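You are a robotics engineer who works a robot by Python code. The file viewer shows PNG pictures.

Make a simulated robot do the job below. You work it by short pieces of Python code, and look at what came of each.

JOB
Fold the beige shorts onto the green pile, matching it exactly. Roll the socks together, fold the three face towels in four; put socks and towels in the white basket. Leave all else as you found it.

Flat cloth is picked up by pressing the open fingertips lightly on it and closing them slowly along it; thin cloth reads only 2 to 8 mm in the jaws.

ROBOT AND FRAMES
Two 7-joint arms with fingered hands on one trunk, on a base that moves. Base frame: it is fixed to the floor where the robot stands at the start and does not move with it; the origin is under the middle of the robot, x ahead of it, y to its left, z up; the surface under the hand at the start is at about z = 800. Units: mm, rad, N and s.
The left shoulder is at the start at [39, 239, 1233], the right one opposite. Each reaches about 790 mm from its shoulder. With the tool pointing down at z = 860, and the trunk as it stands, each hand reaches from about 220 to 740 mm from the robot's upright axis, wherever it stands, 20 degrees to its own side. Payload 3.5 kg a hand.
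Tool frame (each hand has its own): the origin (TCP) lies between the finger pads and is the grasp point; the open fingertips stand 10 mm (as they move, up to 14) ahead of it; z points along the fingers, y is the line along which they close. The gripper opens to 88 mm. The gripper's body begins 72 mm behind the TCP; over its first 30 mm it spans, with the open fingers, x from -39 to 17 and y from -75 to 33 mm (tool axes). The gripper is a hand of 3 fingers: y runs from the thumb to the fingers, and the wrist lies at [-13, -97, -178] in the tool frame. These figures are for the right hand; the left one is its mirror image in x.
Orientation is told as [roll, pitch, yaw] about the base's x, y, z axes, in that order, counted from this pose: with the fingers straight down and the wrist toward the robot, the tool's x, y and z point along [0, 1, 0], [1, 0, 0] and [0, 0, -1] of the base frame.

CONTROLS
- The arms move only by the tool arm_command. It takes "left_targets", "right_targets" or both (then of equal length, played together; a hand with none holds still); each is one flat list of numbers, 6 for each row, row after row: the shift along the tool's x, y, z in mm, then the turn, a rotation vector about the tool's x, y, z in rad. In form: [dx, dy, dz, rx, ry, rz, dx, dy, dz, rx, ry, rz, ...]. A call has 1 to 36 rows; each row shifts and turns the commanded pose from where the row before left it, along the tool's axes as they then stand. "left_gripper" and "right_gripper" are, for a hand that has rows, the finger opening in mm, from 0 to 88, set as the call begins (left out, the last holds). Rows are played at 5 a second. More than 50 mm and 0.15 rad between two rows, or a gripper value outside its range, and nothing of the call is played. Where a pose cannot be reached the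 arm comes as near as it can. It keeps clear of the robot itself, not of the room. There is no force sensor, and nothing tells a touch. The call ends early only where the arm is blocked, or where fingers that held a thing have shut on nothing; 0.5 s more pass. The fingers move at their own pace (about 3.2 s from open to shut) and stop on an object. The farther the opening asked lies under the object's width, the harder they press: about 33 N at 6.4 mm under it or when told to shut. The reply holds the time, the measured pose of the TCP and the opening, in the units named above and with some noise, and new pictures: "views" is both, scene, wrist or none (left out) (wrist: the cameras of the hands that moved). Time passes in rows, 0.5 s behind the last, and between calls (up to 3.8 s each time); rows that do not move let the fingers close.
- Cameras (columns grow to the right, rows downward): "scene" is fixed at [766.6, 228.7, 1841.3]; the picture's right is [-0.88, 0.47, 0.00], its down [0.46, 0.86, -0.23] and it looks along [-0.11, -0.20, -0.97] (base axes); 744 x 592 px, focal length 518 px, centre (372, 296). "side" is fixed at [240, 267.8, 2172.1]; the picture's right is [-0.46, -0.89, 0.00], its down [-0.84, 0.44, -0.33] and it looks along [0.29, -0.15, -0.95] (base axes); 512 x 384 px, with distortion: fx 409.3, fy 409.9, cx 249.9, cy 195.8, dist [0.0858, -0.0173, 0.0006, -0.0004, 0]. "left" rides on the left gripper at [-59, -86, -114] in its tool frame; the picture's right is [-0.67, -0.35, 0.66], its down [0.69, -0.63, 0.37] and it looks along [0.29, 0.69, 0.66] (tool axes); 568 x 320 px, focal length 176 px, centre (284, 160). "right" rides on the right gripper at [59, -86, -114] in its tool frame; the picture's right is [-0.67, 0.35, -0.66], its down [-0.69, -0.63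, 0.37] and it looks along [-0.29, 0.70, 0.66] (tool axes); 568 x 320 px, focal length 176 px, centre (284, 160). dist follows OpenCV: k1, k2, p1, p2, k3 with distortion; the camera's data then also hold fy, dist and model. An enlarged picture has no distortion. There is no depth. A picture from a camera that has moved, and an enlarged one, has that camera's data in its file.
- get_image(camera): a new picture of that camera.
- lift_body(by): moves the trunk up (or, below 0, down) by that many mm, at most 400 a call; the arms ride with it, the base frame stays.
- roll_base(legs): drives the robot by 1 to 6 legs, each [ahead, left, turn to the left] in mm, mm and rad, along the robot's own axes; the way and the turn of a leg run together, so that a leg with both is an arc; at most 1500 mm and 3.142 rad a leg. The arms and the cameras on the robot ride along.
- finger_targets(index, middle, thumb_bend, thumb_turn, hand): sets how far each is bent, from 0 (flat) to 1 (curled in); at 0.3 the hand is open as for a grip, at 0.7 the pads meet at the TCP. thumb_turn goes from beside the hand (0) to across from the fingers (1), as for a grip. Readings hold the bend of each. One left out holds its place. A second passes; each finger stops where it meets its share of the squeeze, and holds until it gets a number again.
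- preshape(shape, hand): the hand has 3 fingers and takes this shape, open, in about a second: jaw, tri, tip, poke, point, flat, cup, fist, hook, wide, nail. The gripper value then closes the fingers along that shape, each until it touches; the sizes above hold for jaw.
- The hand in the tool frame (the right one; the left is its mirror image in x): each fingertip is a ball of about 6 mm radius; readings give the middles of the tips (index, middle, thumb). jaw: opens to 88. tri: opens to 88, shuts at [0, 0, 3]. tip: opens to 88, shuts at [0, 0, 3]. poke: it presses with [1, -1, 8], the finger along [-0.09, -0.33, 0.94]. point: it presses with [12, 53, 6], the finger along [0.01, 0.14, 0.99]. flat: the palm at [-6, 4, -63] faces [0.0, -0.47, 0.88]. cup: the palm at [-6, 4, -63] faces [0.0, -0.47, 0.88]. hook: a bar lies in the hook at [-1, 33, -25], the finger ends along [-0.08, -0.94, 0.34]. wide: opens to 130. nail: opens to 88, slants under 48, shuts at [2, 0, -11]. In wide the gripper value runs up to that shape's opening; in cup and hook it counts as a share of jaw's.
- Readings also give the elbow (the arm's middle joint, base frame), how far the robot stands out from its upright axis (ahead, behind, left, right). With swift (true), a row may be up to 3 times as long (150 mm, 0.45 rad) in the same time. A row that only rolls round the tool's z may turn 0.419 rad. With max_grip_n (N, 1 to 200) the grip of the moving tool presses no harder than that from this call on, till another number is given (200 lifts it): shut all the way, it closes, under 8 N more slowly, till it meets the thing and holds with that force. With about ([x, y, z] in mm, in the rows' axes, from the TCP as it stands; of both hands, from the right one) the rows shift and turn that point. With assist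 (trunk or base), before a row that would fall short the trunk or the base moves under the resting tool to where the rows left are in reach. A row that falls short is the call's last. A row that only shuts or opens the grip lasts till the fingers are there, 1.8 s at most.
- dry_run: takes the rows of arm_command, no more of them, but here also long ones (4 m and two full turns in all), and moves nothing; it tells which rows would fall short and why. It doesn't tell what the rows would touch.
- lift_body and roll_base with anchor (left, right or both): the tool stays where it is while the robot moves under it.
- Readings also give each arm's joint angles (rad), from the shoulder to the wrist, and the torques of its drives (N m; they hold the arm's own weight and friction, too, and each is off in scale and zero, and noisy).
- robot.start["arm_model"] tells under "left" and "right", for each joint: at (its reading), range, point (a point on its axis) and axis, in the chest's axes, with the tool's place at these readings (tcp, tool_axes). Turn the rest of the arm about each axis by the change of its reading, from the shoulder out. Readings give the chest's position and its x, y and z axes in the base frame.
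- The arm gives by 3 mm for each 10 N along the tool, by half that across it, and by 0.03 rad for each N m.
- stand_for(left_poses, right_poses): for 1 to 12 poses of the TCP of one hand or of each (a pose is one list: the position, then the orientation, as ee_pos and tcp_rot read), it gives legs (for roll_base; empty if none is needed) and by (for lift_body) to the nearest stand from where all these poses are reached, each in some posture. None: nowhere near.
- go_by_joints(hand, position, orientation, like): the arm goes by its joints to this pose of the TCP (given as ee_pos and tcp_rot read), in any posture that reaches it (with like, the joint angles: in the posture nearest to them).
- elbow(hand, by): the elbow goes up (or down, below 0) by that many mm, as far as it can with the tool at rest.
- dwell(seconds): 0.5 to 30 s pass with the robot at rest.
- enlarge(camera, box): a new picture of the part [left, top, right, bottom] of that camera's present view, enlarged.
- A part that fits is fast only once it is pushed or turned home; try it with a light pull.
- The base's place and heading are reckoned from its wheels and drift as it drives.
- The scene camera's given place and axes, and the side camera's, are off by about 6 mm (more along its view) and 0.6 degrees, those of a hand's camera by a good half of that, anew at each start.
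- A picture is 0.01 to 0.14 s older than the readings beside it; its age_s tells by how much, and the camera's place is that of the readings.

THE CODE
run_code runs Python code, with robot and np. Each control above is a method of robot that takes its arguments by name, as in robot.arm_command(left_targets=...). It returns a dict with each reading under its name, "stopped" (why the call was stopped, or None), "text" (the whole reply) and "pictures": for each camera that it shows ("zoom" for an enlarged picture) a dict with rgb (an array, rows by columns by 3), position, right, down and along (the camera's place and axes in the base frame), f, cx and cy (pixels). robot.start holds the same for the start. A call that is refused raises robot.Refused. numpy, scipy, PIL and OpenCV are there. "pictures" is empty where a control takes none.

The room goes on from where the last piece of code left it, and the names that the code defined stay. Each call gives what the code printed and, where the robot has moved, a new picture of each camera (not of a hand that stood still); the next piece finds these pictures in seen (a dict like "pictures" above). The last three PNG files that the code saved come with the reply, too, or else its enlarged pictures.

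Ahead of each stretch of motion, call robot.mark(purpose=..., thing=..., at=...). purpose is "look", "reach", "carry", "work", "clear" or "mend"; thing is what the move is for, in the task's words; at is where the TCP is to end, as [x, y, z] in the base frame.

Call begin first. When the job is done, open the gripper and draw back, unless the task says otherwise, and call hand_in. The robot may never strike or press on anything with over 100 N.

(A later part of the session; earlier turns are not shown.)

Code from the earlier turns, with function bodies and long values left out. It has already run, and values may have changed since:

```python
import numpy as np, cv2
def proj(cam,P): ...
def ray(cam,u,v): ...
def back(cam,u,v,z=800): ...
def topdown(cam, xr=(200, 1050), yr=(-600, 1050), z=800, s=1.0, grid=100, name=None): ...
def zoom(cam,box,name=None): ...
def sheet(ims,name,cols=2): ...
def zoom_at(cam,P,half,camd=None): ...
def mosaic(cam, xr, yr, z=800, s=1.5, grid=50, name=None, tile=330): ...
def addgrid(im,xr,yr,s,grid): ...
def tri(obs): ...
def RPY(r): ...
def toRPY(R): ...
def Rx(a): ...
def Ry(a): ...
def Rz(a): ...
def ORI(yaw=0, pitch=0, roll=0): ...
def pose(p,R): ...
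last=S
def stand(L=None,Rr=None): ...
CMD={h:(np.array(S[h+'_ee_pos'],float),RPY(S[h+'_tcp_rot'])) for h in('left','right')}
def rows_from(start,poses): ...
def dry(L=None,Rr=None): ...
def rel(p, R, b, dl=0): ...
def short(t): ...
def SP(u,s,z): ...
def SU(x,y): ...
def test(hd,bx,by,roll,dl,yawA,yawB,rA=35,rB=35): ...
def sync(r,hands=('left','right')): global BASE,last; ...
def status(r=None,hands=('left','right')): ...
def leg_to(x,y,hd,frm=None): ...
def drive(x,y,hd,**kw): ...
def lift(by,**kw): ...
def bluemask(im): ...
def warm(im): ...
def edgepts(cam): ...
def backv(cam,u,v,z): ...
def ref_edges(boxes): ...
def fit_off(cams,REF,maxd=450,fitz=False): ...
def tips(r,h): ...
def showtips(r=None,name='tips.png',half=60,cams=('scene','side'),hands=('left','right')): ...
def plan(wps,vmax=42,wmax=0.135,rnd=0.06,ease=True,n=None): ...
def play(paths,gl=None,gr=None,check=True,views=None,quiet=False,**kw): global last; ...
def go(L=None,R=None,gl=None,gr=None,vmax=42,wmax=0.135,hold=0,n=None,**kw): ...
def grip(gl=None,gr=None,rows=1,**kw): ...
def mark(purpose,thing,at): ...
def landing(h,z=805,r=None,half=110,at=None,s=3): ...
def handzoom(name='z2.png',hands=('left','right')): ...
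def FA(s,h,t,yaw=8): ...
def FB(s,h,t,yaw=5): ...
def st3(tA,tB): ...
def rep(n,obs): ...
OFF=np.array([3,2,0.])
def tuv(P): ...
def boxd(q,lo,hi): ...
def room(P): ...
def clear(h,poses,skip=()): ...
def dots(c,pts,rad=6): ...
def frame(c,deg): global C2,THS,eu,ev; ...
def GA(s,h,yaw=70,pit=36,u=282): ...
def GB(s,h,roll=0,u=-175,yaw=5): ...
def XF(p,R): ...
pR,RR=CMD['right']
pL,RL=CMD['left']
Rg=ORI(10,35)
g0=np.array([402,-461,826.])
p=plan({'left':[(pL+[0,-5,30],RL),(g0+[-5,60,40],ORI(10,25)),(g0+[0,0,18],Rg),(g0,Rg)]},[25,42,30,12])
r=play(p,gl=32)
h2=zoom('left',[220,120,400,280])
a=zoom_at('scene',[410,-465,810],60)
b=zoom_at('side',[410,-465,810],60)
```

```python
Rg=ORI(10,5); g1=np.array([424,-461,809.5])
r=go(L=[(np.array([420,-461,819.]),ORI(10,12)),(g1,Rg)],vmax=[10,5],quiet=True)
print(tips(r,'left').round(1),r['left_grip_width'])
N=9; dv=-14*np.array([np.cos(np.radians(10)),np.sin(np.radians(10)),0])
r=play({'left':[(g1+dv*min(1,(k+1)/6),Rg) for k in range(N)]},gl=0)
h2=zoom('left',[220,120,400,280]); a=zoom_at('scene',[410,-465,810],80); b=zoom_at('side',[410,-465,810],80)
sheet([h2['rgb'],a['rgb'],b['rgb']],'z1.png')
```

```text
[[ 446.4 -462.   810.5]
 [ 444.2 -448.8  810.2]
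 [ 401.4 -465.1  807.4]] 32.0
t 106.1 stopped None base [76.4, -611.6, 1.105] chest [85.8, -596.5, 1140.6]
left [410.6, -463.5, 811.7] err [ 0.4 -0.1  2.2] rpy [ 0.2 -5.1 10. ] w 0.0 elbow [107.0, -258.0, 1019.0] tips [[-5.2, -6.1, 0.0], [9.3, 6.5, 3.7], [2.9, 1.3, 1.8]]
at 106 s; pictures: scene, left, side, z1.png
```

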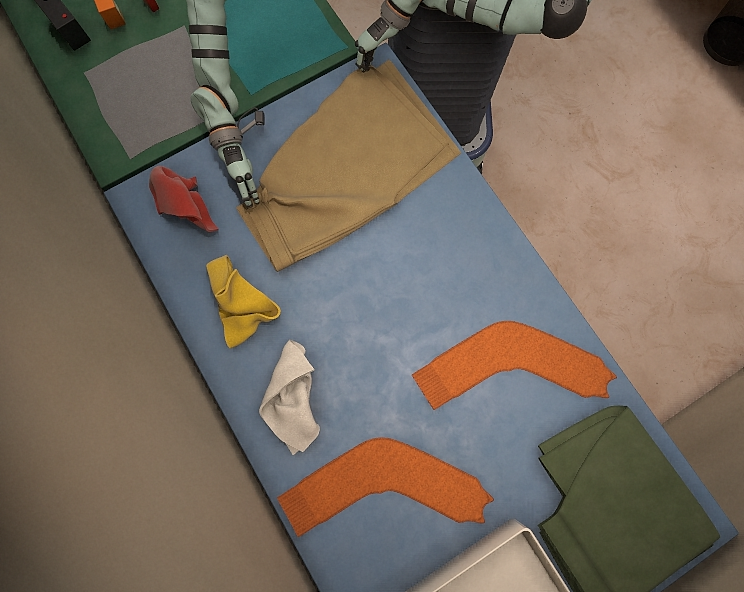

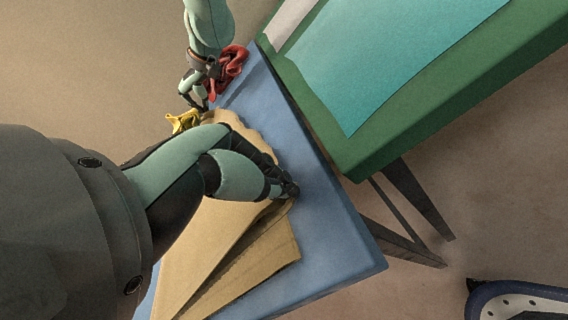

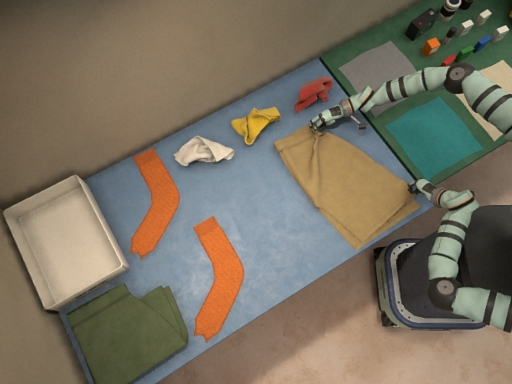

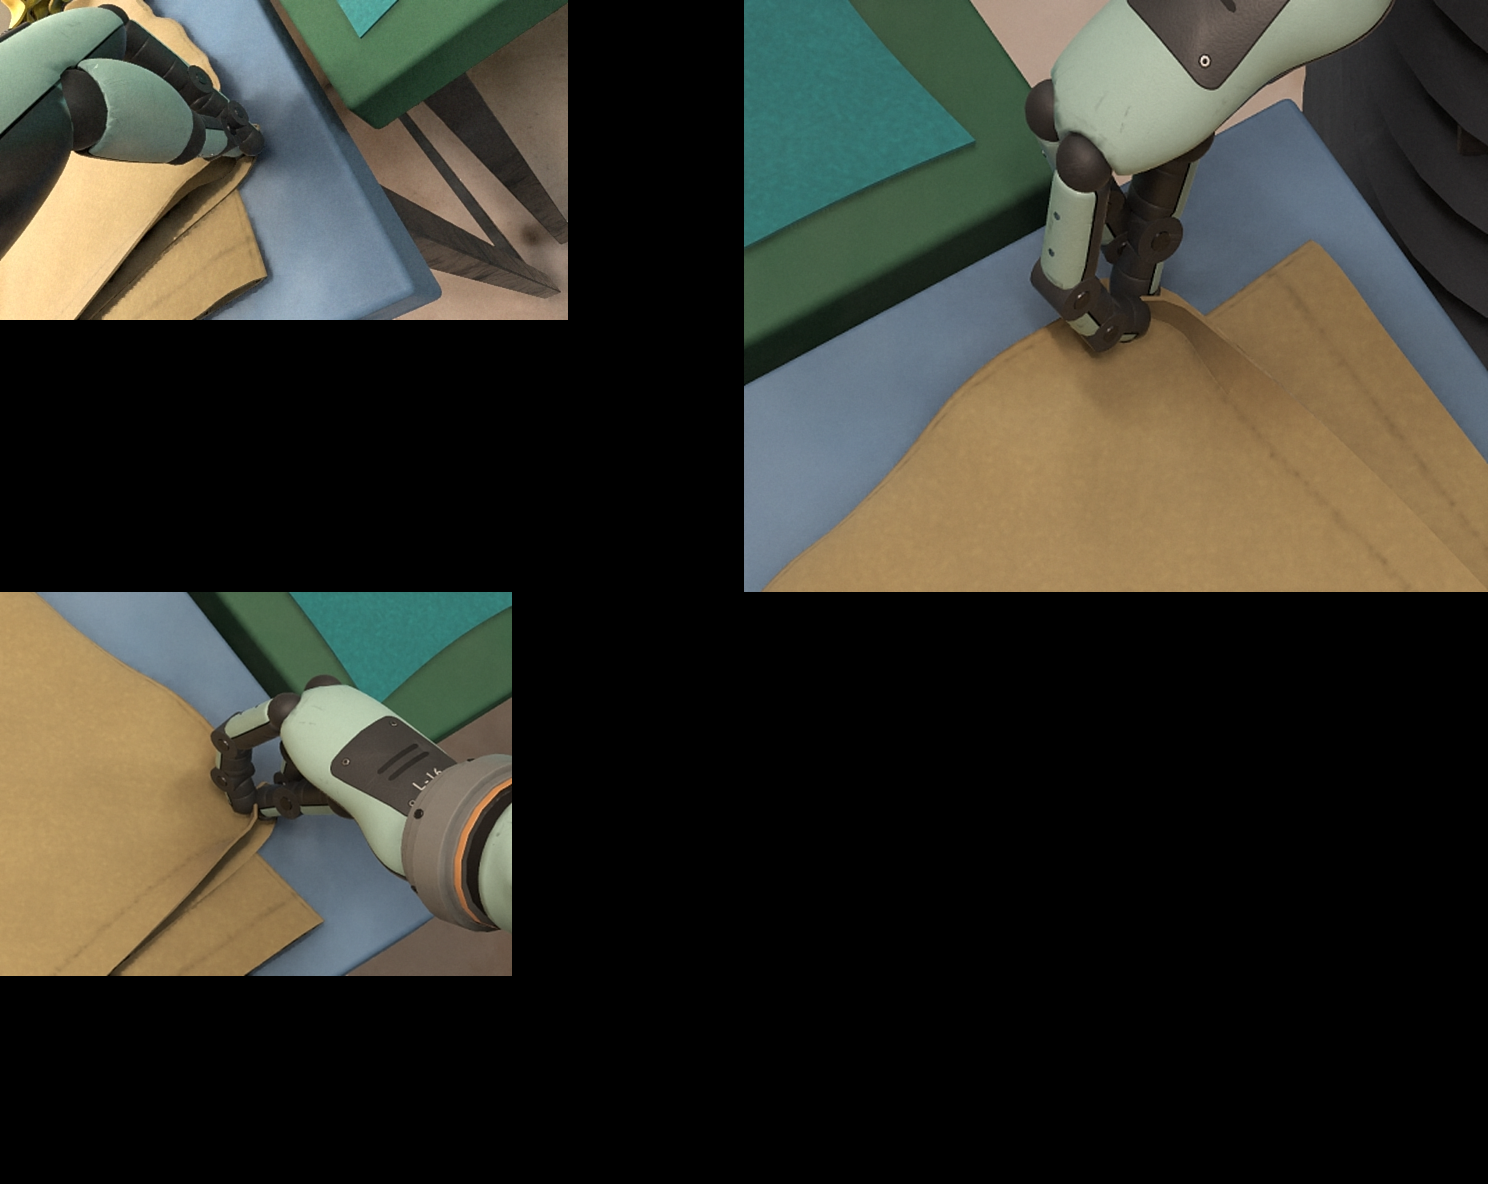

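```python
frame((519,-121),6)
def GA(s,h,yaw=70,pit=36,u=273): return (SP(u,s,812+h)+OFF,ORI(yaw,pit))
def GB(s,h,roll=0,u=-188,yaw=8): return (SP(u,s,812+h)+OFF,ORI(yaw,0,roll))
A6=[GA(-178,28,78,36,266),GA(-130,78,70,34),GA(-55,150,60,36),GA(5,172,58,38)]
B6=[GB(-315,28,0,-176),GB(-200,135,-15),GB(-75,258,-25),GB(-25,278,-30)]
p=plan({'left':B6,'right':A6},[10,22,22,14])
print(clear('left',p['left']),clear('right',p['right']))
mark('mend','beige shorts',B6[-1][0])
r=play({h:p[h][:10] for h in p})
h2=zoom('left',[180,60,420,300]); a=zoom('scene',[220,30,520,290]); sheet([h2['rgb'],a['rgb']],'z1.png')
```

```text
(55, 0, 'knuckle', 'table2') (47, 0, 'wrist', 'table2')
t 109.0 stopped None base [76.4, -611.7, 1.105] chest [86.2, -595.4, 1140.2]
left [365.0, -378.8, 908.7] err [ 0.4 -0.3  0.5] rpy [-9.6  0.3  8.1] w 0.0 elbow [35.0, -174.0, 1080.0] tips [[-3.2, -7.2, -0.6], [10.9, 5.5, 4.9], [3.0, 4.6, 1.1]]
right [806.2, -237.3, 871.7] err [-0.2  0.  -0.2] rpy [  0.2 -35.   72.8] w 0.0 elbow [619.0, -626.0, 1100.0] tips [[5.0, 0.3, 3.2], [-8.8, 3.9, 4.4], [-3.1, -3.9, 1.6]]
at 109 s; pictures: scene, right, left, side, z1.png
```

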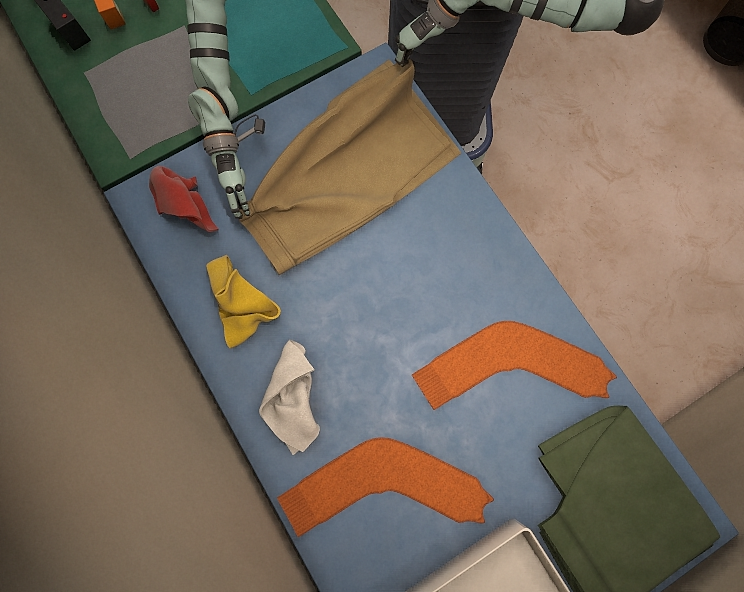

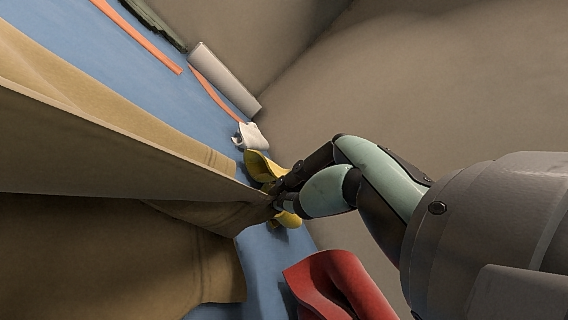

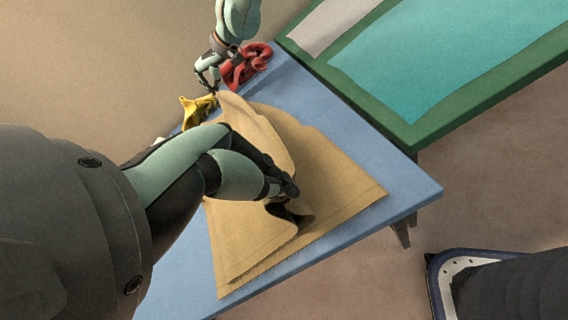

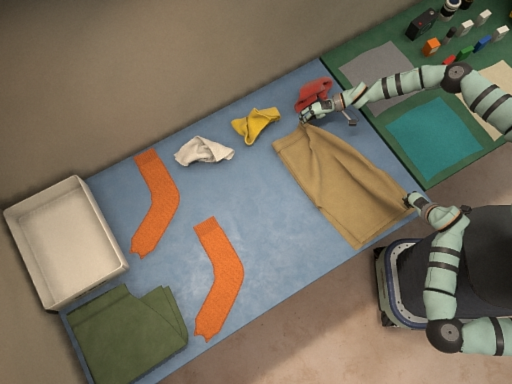

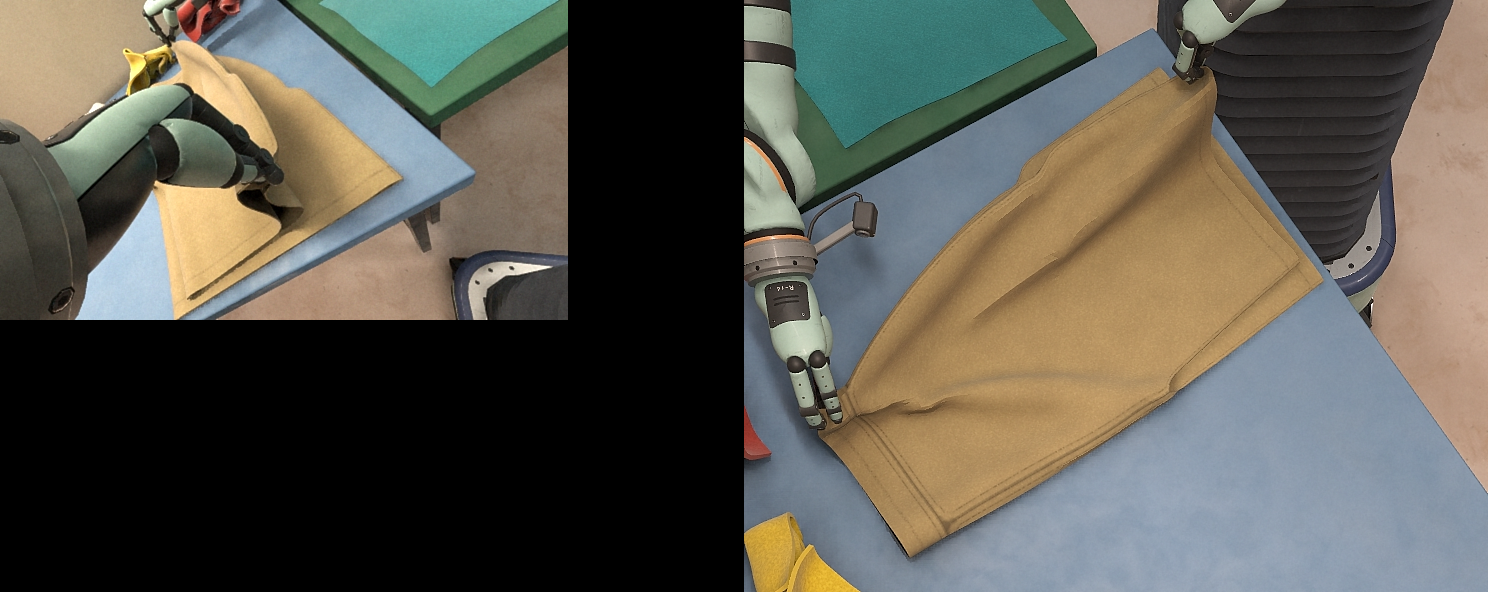

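```python
r=play({h:p[h][10:]+[p[h][-1]] for h in p})
a=zoom('scene',[220,30,520,290]); b=zoom('side',[265,110,440,260]); h2=zoom('left',[150,20,450,320]); h1=zoom('right',[0,100,400,320])
sheet([a['rgb'],b['rgb'],h2['rgb'],h1['rgb']],'z1.png')
```

```text
t 113.8 stopped None base [76.4, -611.6, 1.105] chest [85.5, -593.7, 1140.2]
left [337.5, -163.6, 1089.9] err [-0.1 -0.1 -0.1] rpy [-29.7   0.    8. ] w 0.0 elbow [-44.0, -139.0, 1154.0] tips [[-3.4, -8.1, -1.5], [10.9, 5.7, 4.6], [3.9, 5.4, 0.7]]
right [792.5, -85.4, 984.0] err [-0.5  0.1  0. ] rpy [  0.1 -37.8  58.2] w 0.0 elbow [578.0, -513.0, 1069.0] tips [[5.0, 0.3, 3.2], [-8.8, 3.9, 4.4], [-3.1, -3.9, 1.6]]
at 114 s; pictures: scene, right, left, side, z1.png
```

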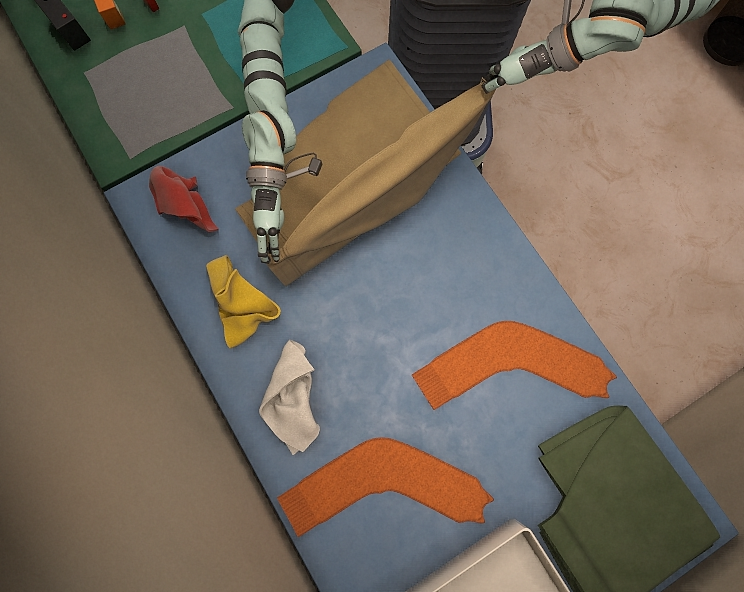

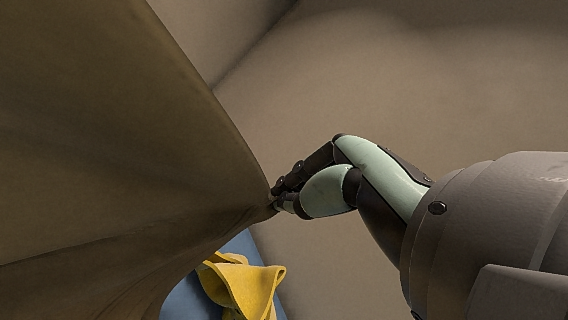

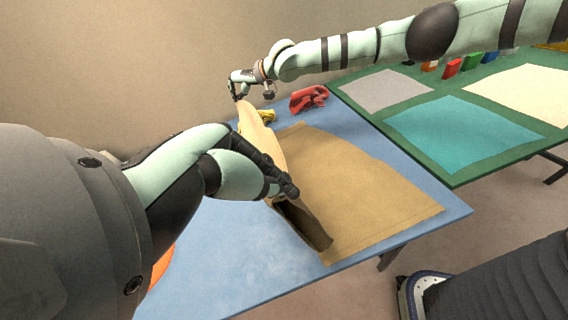

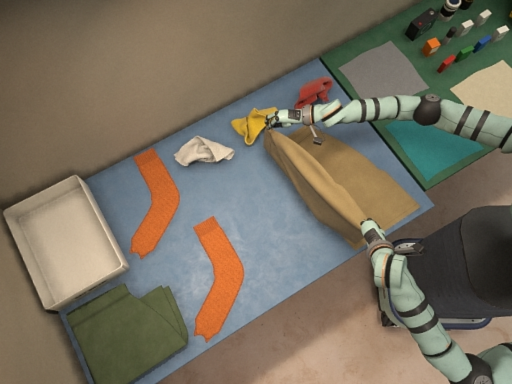

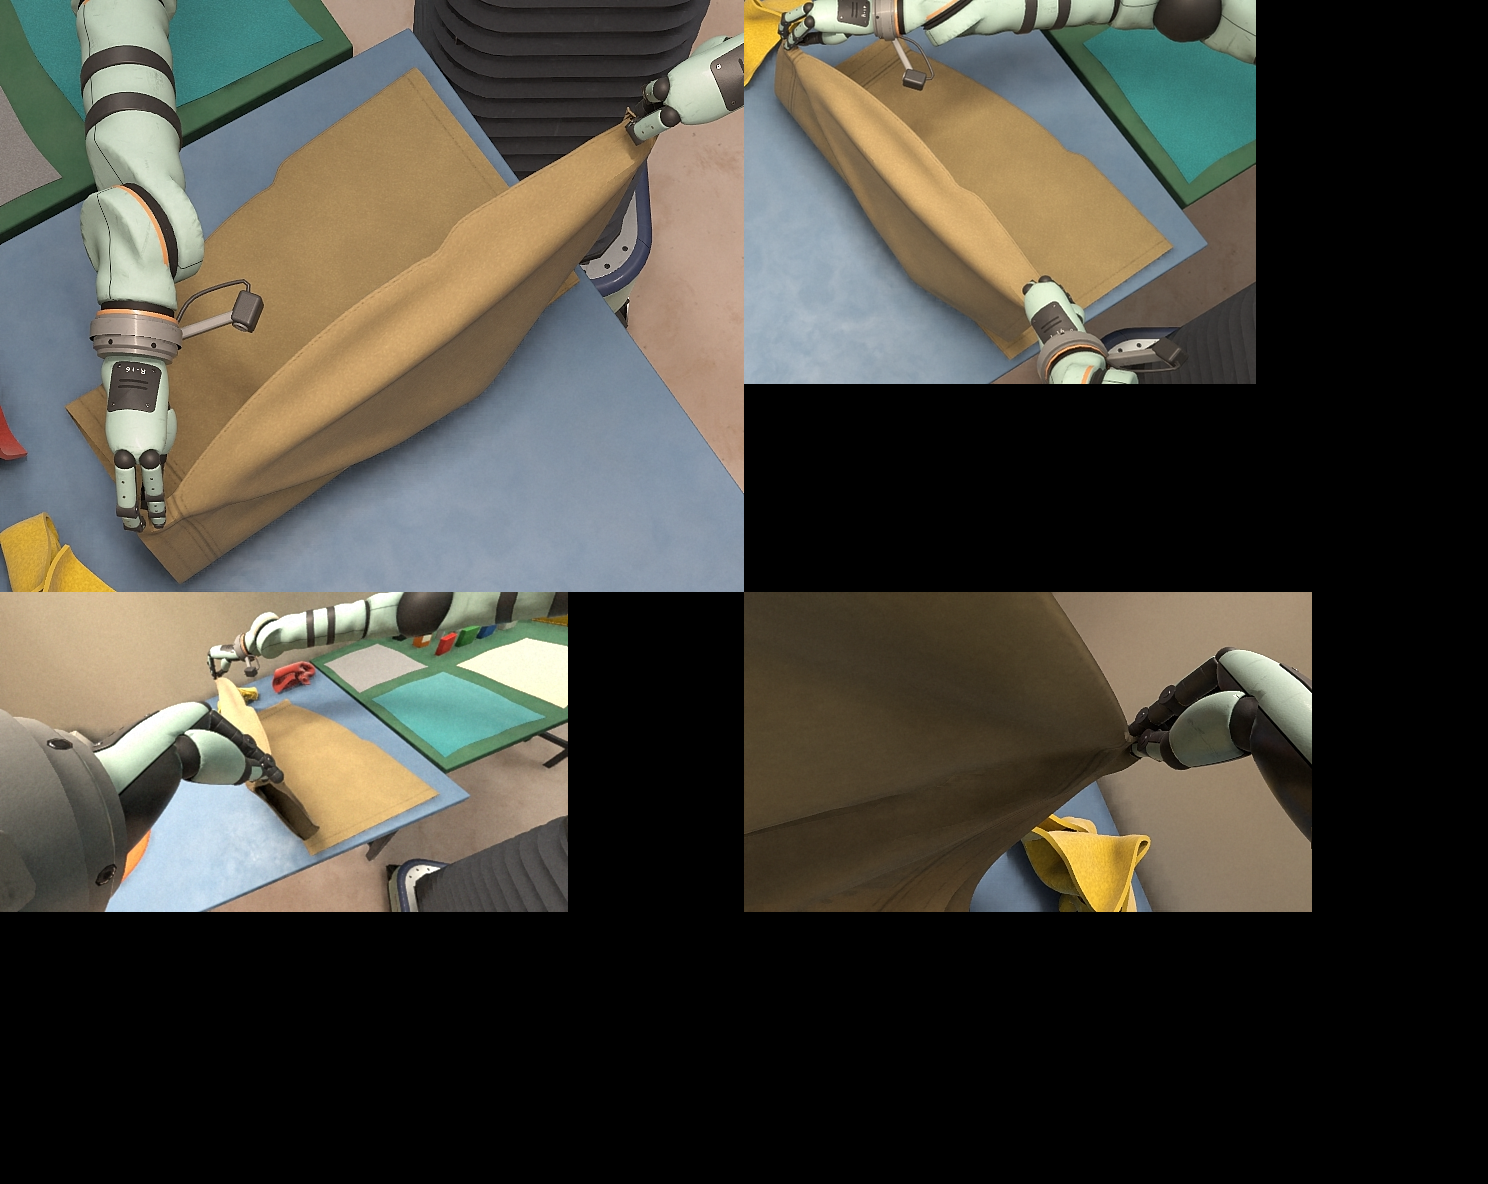

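```python
for n,uv in dict(hemo=(415,68),wr=(66,407),hemi=(578,283)).items():
    P=back(a,*uv,803); print(n,P.round(),SU(P[0],P[1]))
for z in (806,825,845): P=back(h2,316,241,z)-OFF; print(z,P.round(),SU(P[0],P[1]))
A6=[GA(-12,172,58,38),GA(-90,100,66,36),GA(-158,36,76,36)]
B6=[GB(-30,258,-28),GB(-150,152,-18),GB(-268,45,-4)]
p=plan({'left':B6,'right':A6},[8,20,20])
print(clear('left',p['left']),clear('right',p['right']))
mark('work','beige shorts',GB(-305,10)[0])
r=play(p)
SH1=mosaic('scene',(270,870),(-600,0),z=806,s=1.6,name='shorts.png')
h2=zoom('left',[150,20,450,320]); h1=zoom('right',[0,100,400,320]); b=zoom('side',[265,110,440,260])
sheet([b['rgb'],h2['rgb'],h1['rgb']],'z1.png')
```

```text
hemo [ 354. -460.  803.] (np.float64(-199.9), np.float64(-319.5))
wr [ 818. -293.  803.] (np.float64(279.8), np.float64(-202.3))
hemi [ 329. -176.  803.] (np.float64(-194.5), np.float64(-34.7))
806 [ 364. -199.  806.] (np.float64(-162.4), np.float64(-61.3))
825 [ 359. -198.  825.] (np.float64(-167.6), np.float64(-59.4))
845 [ 353. -196.  845.] (np.float64(-173.1), np.float64(-57.5))
(101, 20, 'knuckle', 'table') (68, 20, 'cam', 'table')
t 118.8 stopped None base [76.4, -611.6, 1.105] chest [86.0, -595.3, 1140.2]
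left [363.1, -406.0, 856.5] err [ 0.1 -0.8 -0.5] rpy [-3.9  0.1  7.9] w 0.0 elbow [55.0, -197.0, 1047.0] tips [[-3.4, -8.1, -1.5], [10.9, 5.7, 4.6], [2.6, 4.7, -0.2]]
right [809.7, -247.7, 848.1] err [-0.3 -0.1  0.1] rpy [  0.2 -36.   75.8] w 0.0 elbow [615.0, -619.0, 1086.0] tips [[5.1, -4.3, 1.1], [-8.5, 5.2, 5.1], [-7.8, -3.0, 1.0]]
at 119 s; pictures: scene, right, left, side, shorts.png, z1.png
```

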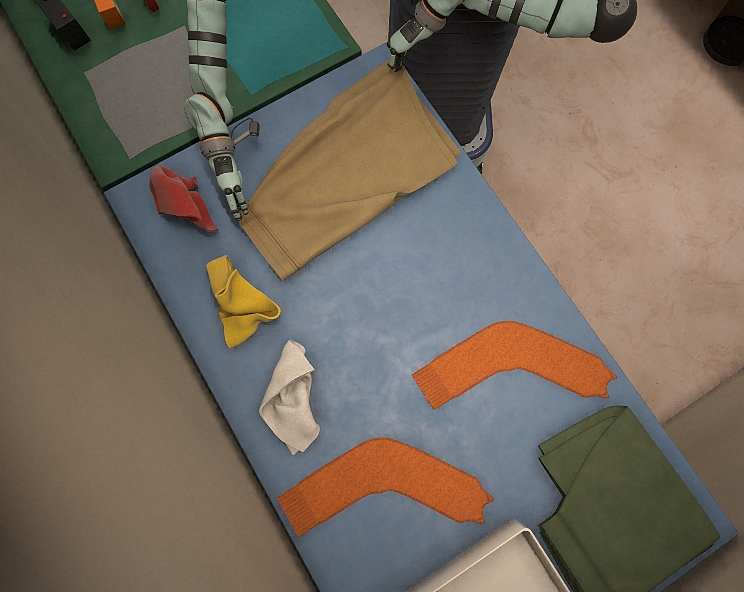

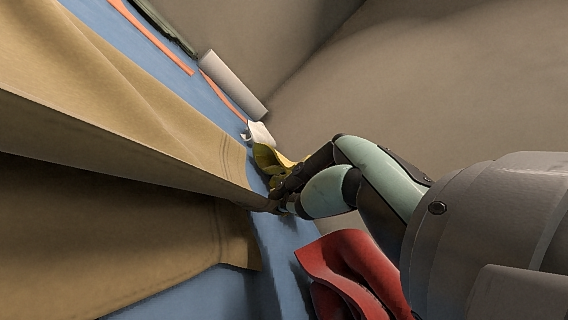

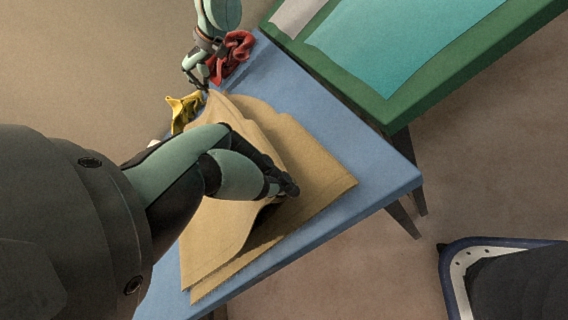

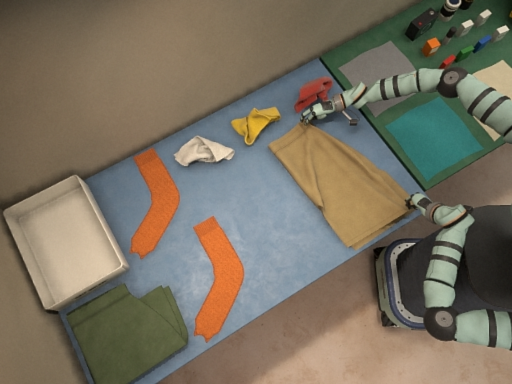

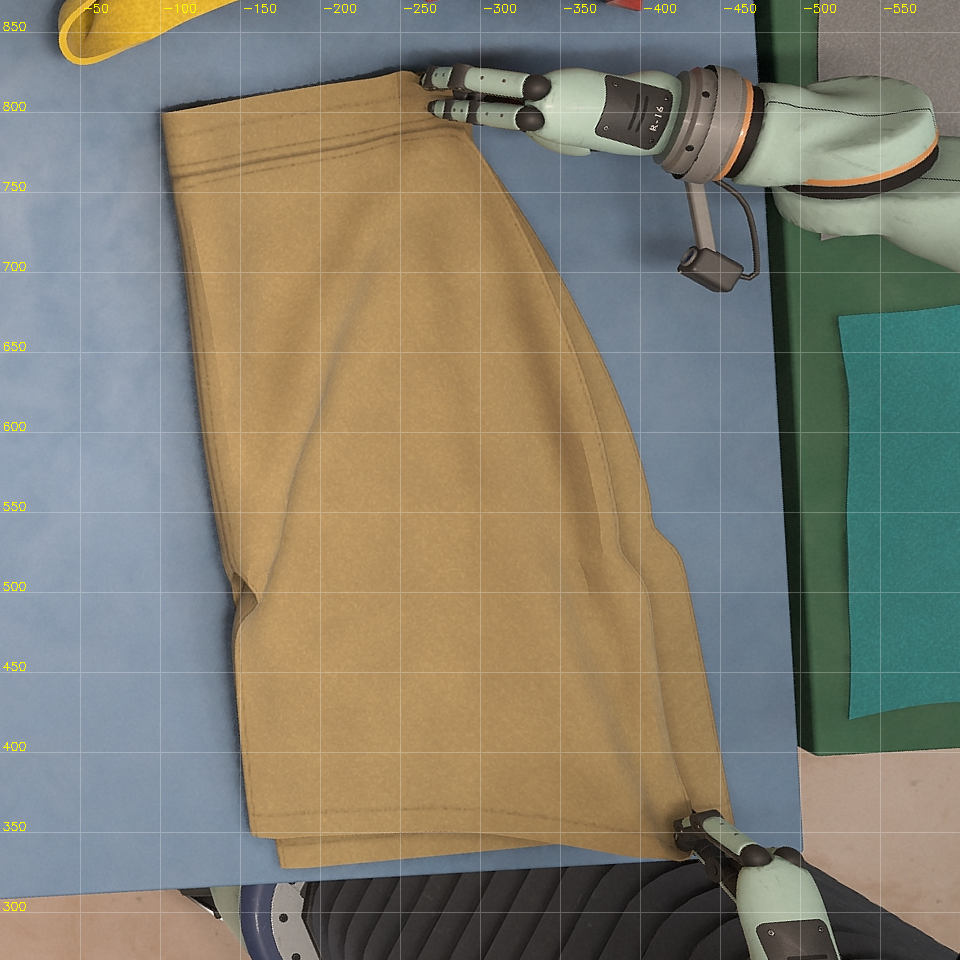

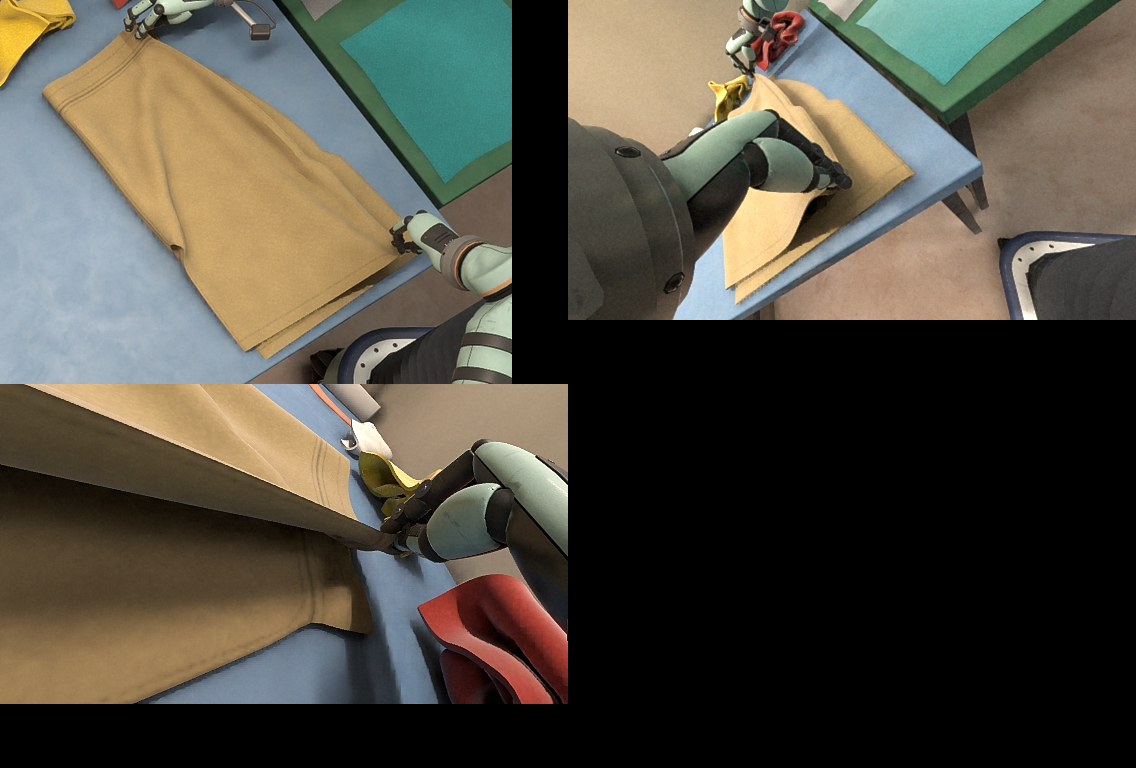

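```python
A6=[GA(-191,12,80,38,268)]
B6=[GB(-308,8,0,-196)]
p=plan({'left':B6,'right':A6},8)
print(clear('left',p['left']),clear('right',p['right']))
r=play(p)
mark('clear','beige shorts',CMD['left'][0]+[-20,0,45])
pL,RL=CMD['left']; pR,RR=CMD['right']
r=grip(gl=22,gr=18,rows=3,quiet=True)
r=go(L=[(pL+[-16,-4,10],RL),(pL+[-20,-6,45],RL)],R=[(pR+[3,-16,10],RR),(pR+[0,-28,45],RR)],vmax=14)
SH1=mosaic('scene',(270,870),(-600,0),z=806,s=1.6,name='shorts.png')
SH2=mosaic('side',(270,870),(-600,0),z=806,s=1.6,name='shorts2.png')
```

```text
(65, 8, 'knuckle', 'table') (29, 8, 'wrist', 'table2')
t 121.6 stopped None base [76.4, -611.6, 1.105] chest [86.0, -595.5, 1140.2]
left [359.3, -446.3, 819.6] err [ 0.  -0.5 -0.4] rpy [0.  0.1 7.7] w 0.0 elbow [77.0, -227.0, 1021.0] tips [[-4.2, -6.2, 0.0], [10.0, 7.0, 4.9], [2.6, 4.7, -0.2]]
right [807.5, -281.4, 824.1] err [-1.  -0.5  0.1] rpy [  0.1 -38.1  80.2] w 0.0 elbow [613.0, -631.0, 1071.0] tips [[4.8, -4.6, 0.6], [-9.4, 6.1, 5.8], [-7.6, -3.1, 1.9]]
t 125.2 stopped None base [76.4, -611.7, 1.105] chest [86.3, -595.7, 1140.0]
left [339.8, -451.7, 864.7] err [ 0.5  0.1 -0.3] rpy [0.  0.2 7.8] w 24.1 elbow [78.0, -216.0, 1043.0] tips [[-5.8, 18.0, 3.7], [8.9, 18.2, 2.6], [0.6, -17.6, 1.9]]
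right [807.9, -309.2, 869.3] err [-0.6 -0.3  0.3] rpy [  0.  -38.1  80.3] w 18.4 elbow [621.0, -668.0, 1115.0] tips [[4.5, 14.6, 3.6], [-9.2, 14.6, 2.4], [0.7, -15.3, 1.5]]
at 126 s; pictures: scene, right, left, side, shorts.png, shorts2.png
```

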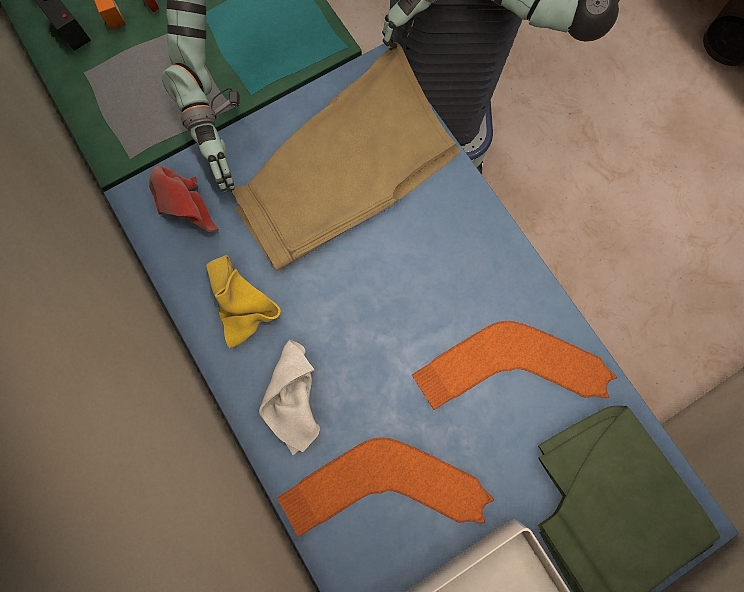

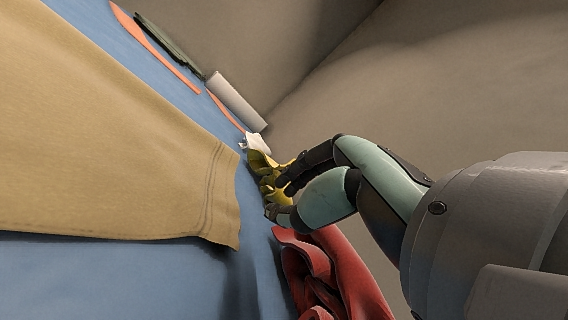

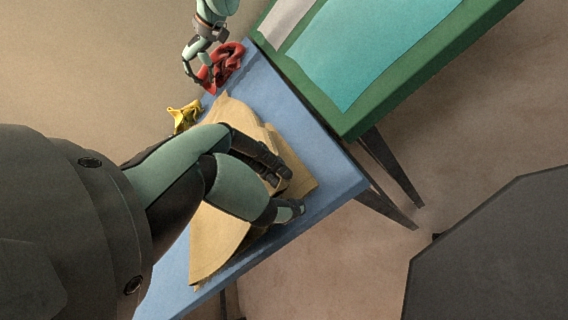

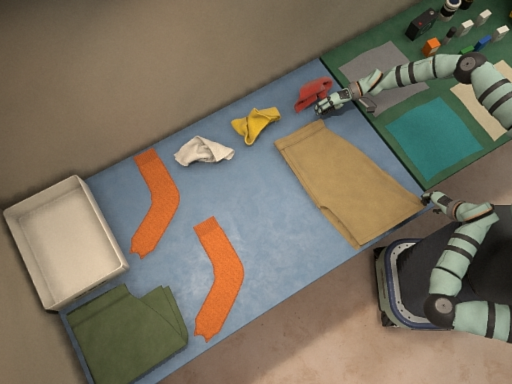

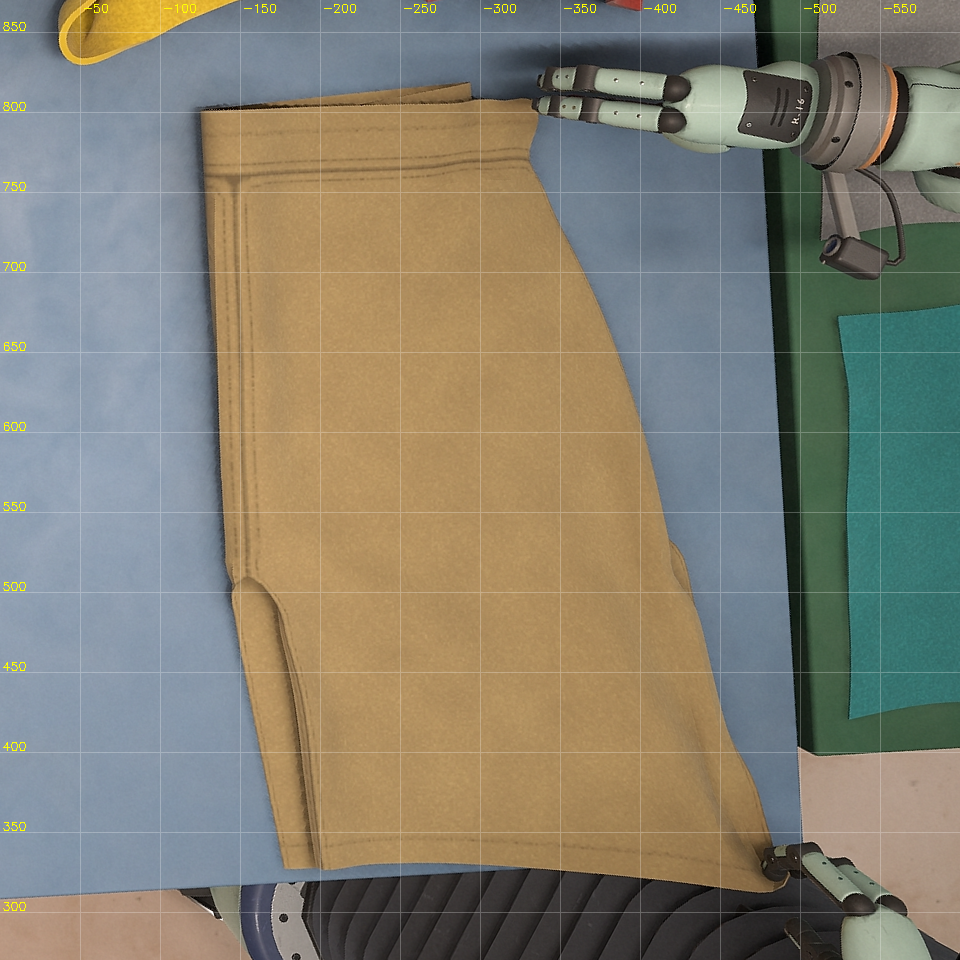

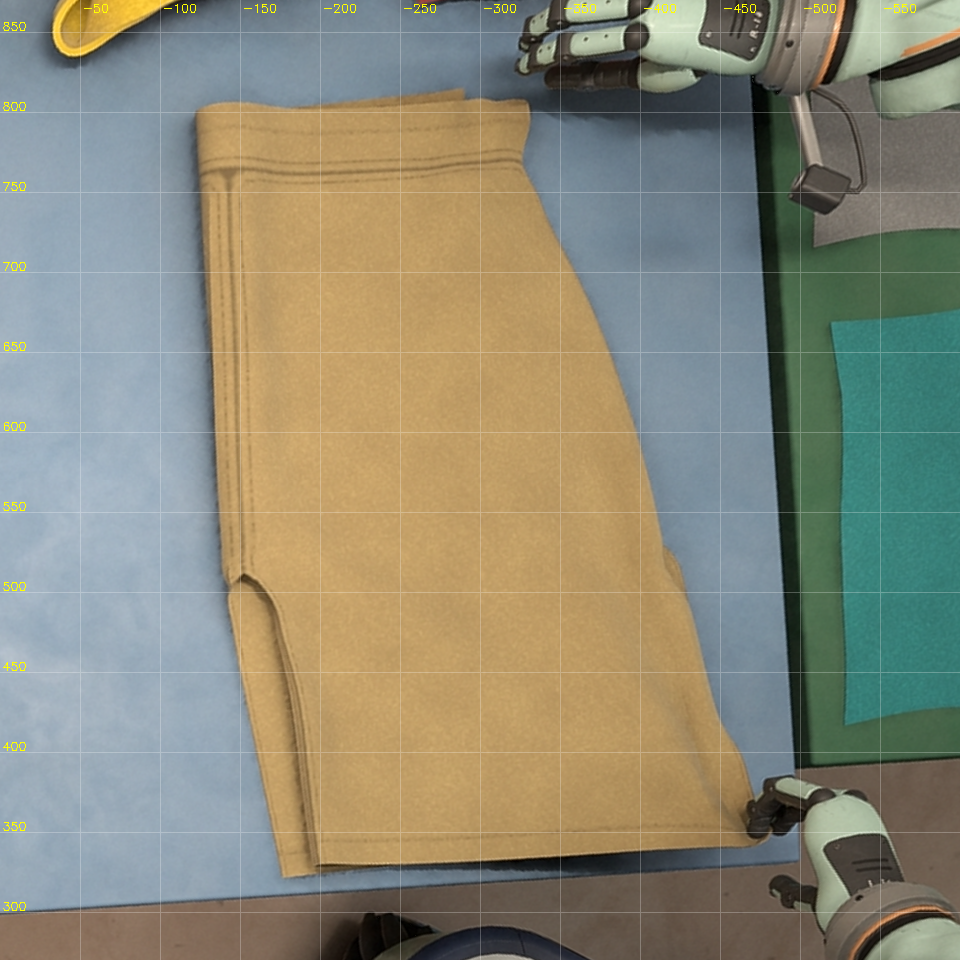

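```python
h2=zoom('left',[230,135,350,255]); h1=zoom('right',[160,125,340,275]); a=zoom_at('scene',last['left_ee_pos'],55); b=zoom_at('side',last['left_ee_pos'],55)
c=zoom_at('scene',[800,-320,810],55); d=zoom_at('side',[800,-320,810],55)
sheet([h2['rgb'],h1['rgb'],b['rgb'],d['rgb']],'z1.png'); sheet([a['rgb'],c['rgb']],'z2.png')
```

```text
at 126 s; pictures: z1.png, z2.png
```

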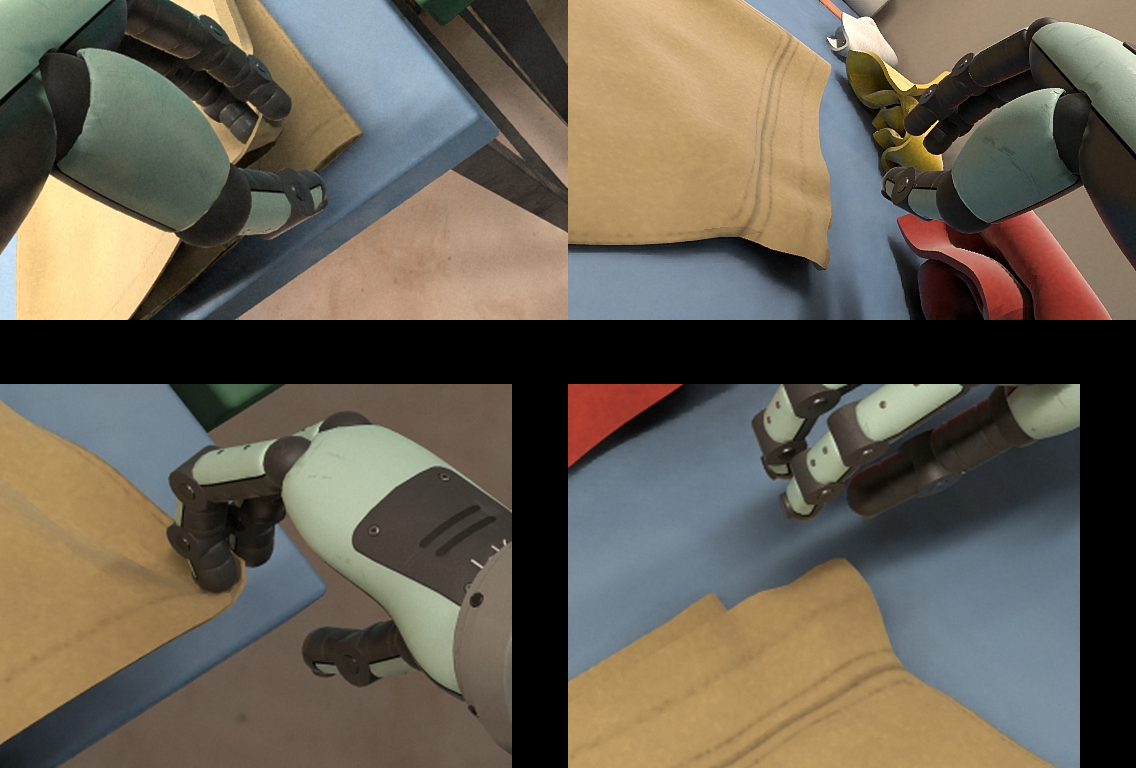

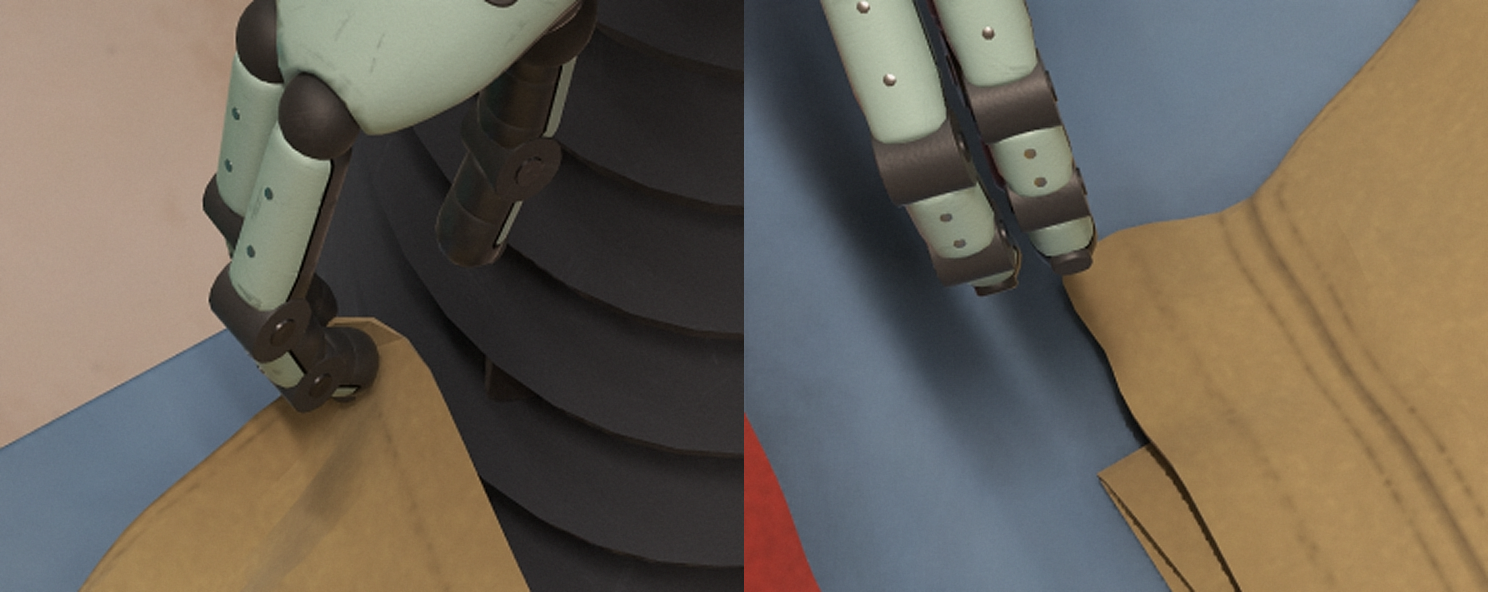

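```python
rep('waist corner',[(c,(322,262)),(d,(272,176)),(h1,(258,268))])
Rp=ORI(90,38); g=np.array([797,-333,823.])
mark('mend','beige shorts',g+[0,14,0])
p=plan({'right':[(g+[0,-4,14],Rp),(g,Rp),(g+[0,14,-0.5],Rp)]},[14,8,7]); print(clear('right',p['right']))
r=play(p,gr=30); print(tips(r,'right').round(1))
h1=zoom('right',[190,140,340,270]); c=zoom_at('scene',[800,-320,810],55); d=zoom_at('side',[800,-320,810],55); e=zoom_at('left',[800,-320,810],70)
sheet([h1['rgb'],d['rgb'],c['rgb'],e['rgb']],'z1.png')
```

```text
waist corner [ 806.8 -327.9  815.7] [2.0, 4.9, 4.4] (np.float64(264.6), np.float64(-235.8))
(20, 6, 'cam', 'table2')
t 127.6 stopped None base [76.4, -611.7, 1.105] chest [86.1, -595.7, 1140.0]
right [796.3, -319.7, 822.5] err [-0.7 -0.7  0. ] rpy [  0.1 -38.   89.7] w 29.6 elbow [615.0, -641.0, 1075.9] tips [[5.2, 20.8, 3.0], [-9.6, 20.5, 2.5], [-0.4, -20.6, 1.8]]
[[ 791.2 -301.4  832.9]
 [ 806.  -302.   833.1]
 [ 796.6 -334.8  808.4]]
at 128 s; pictures: scene, right, side, z1.png
```

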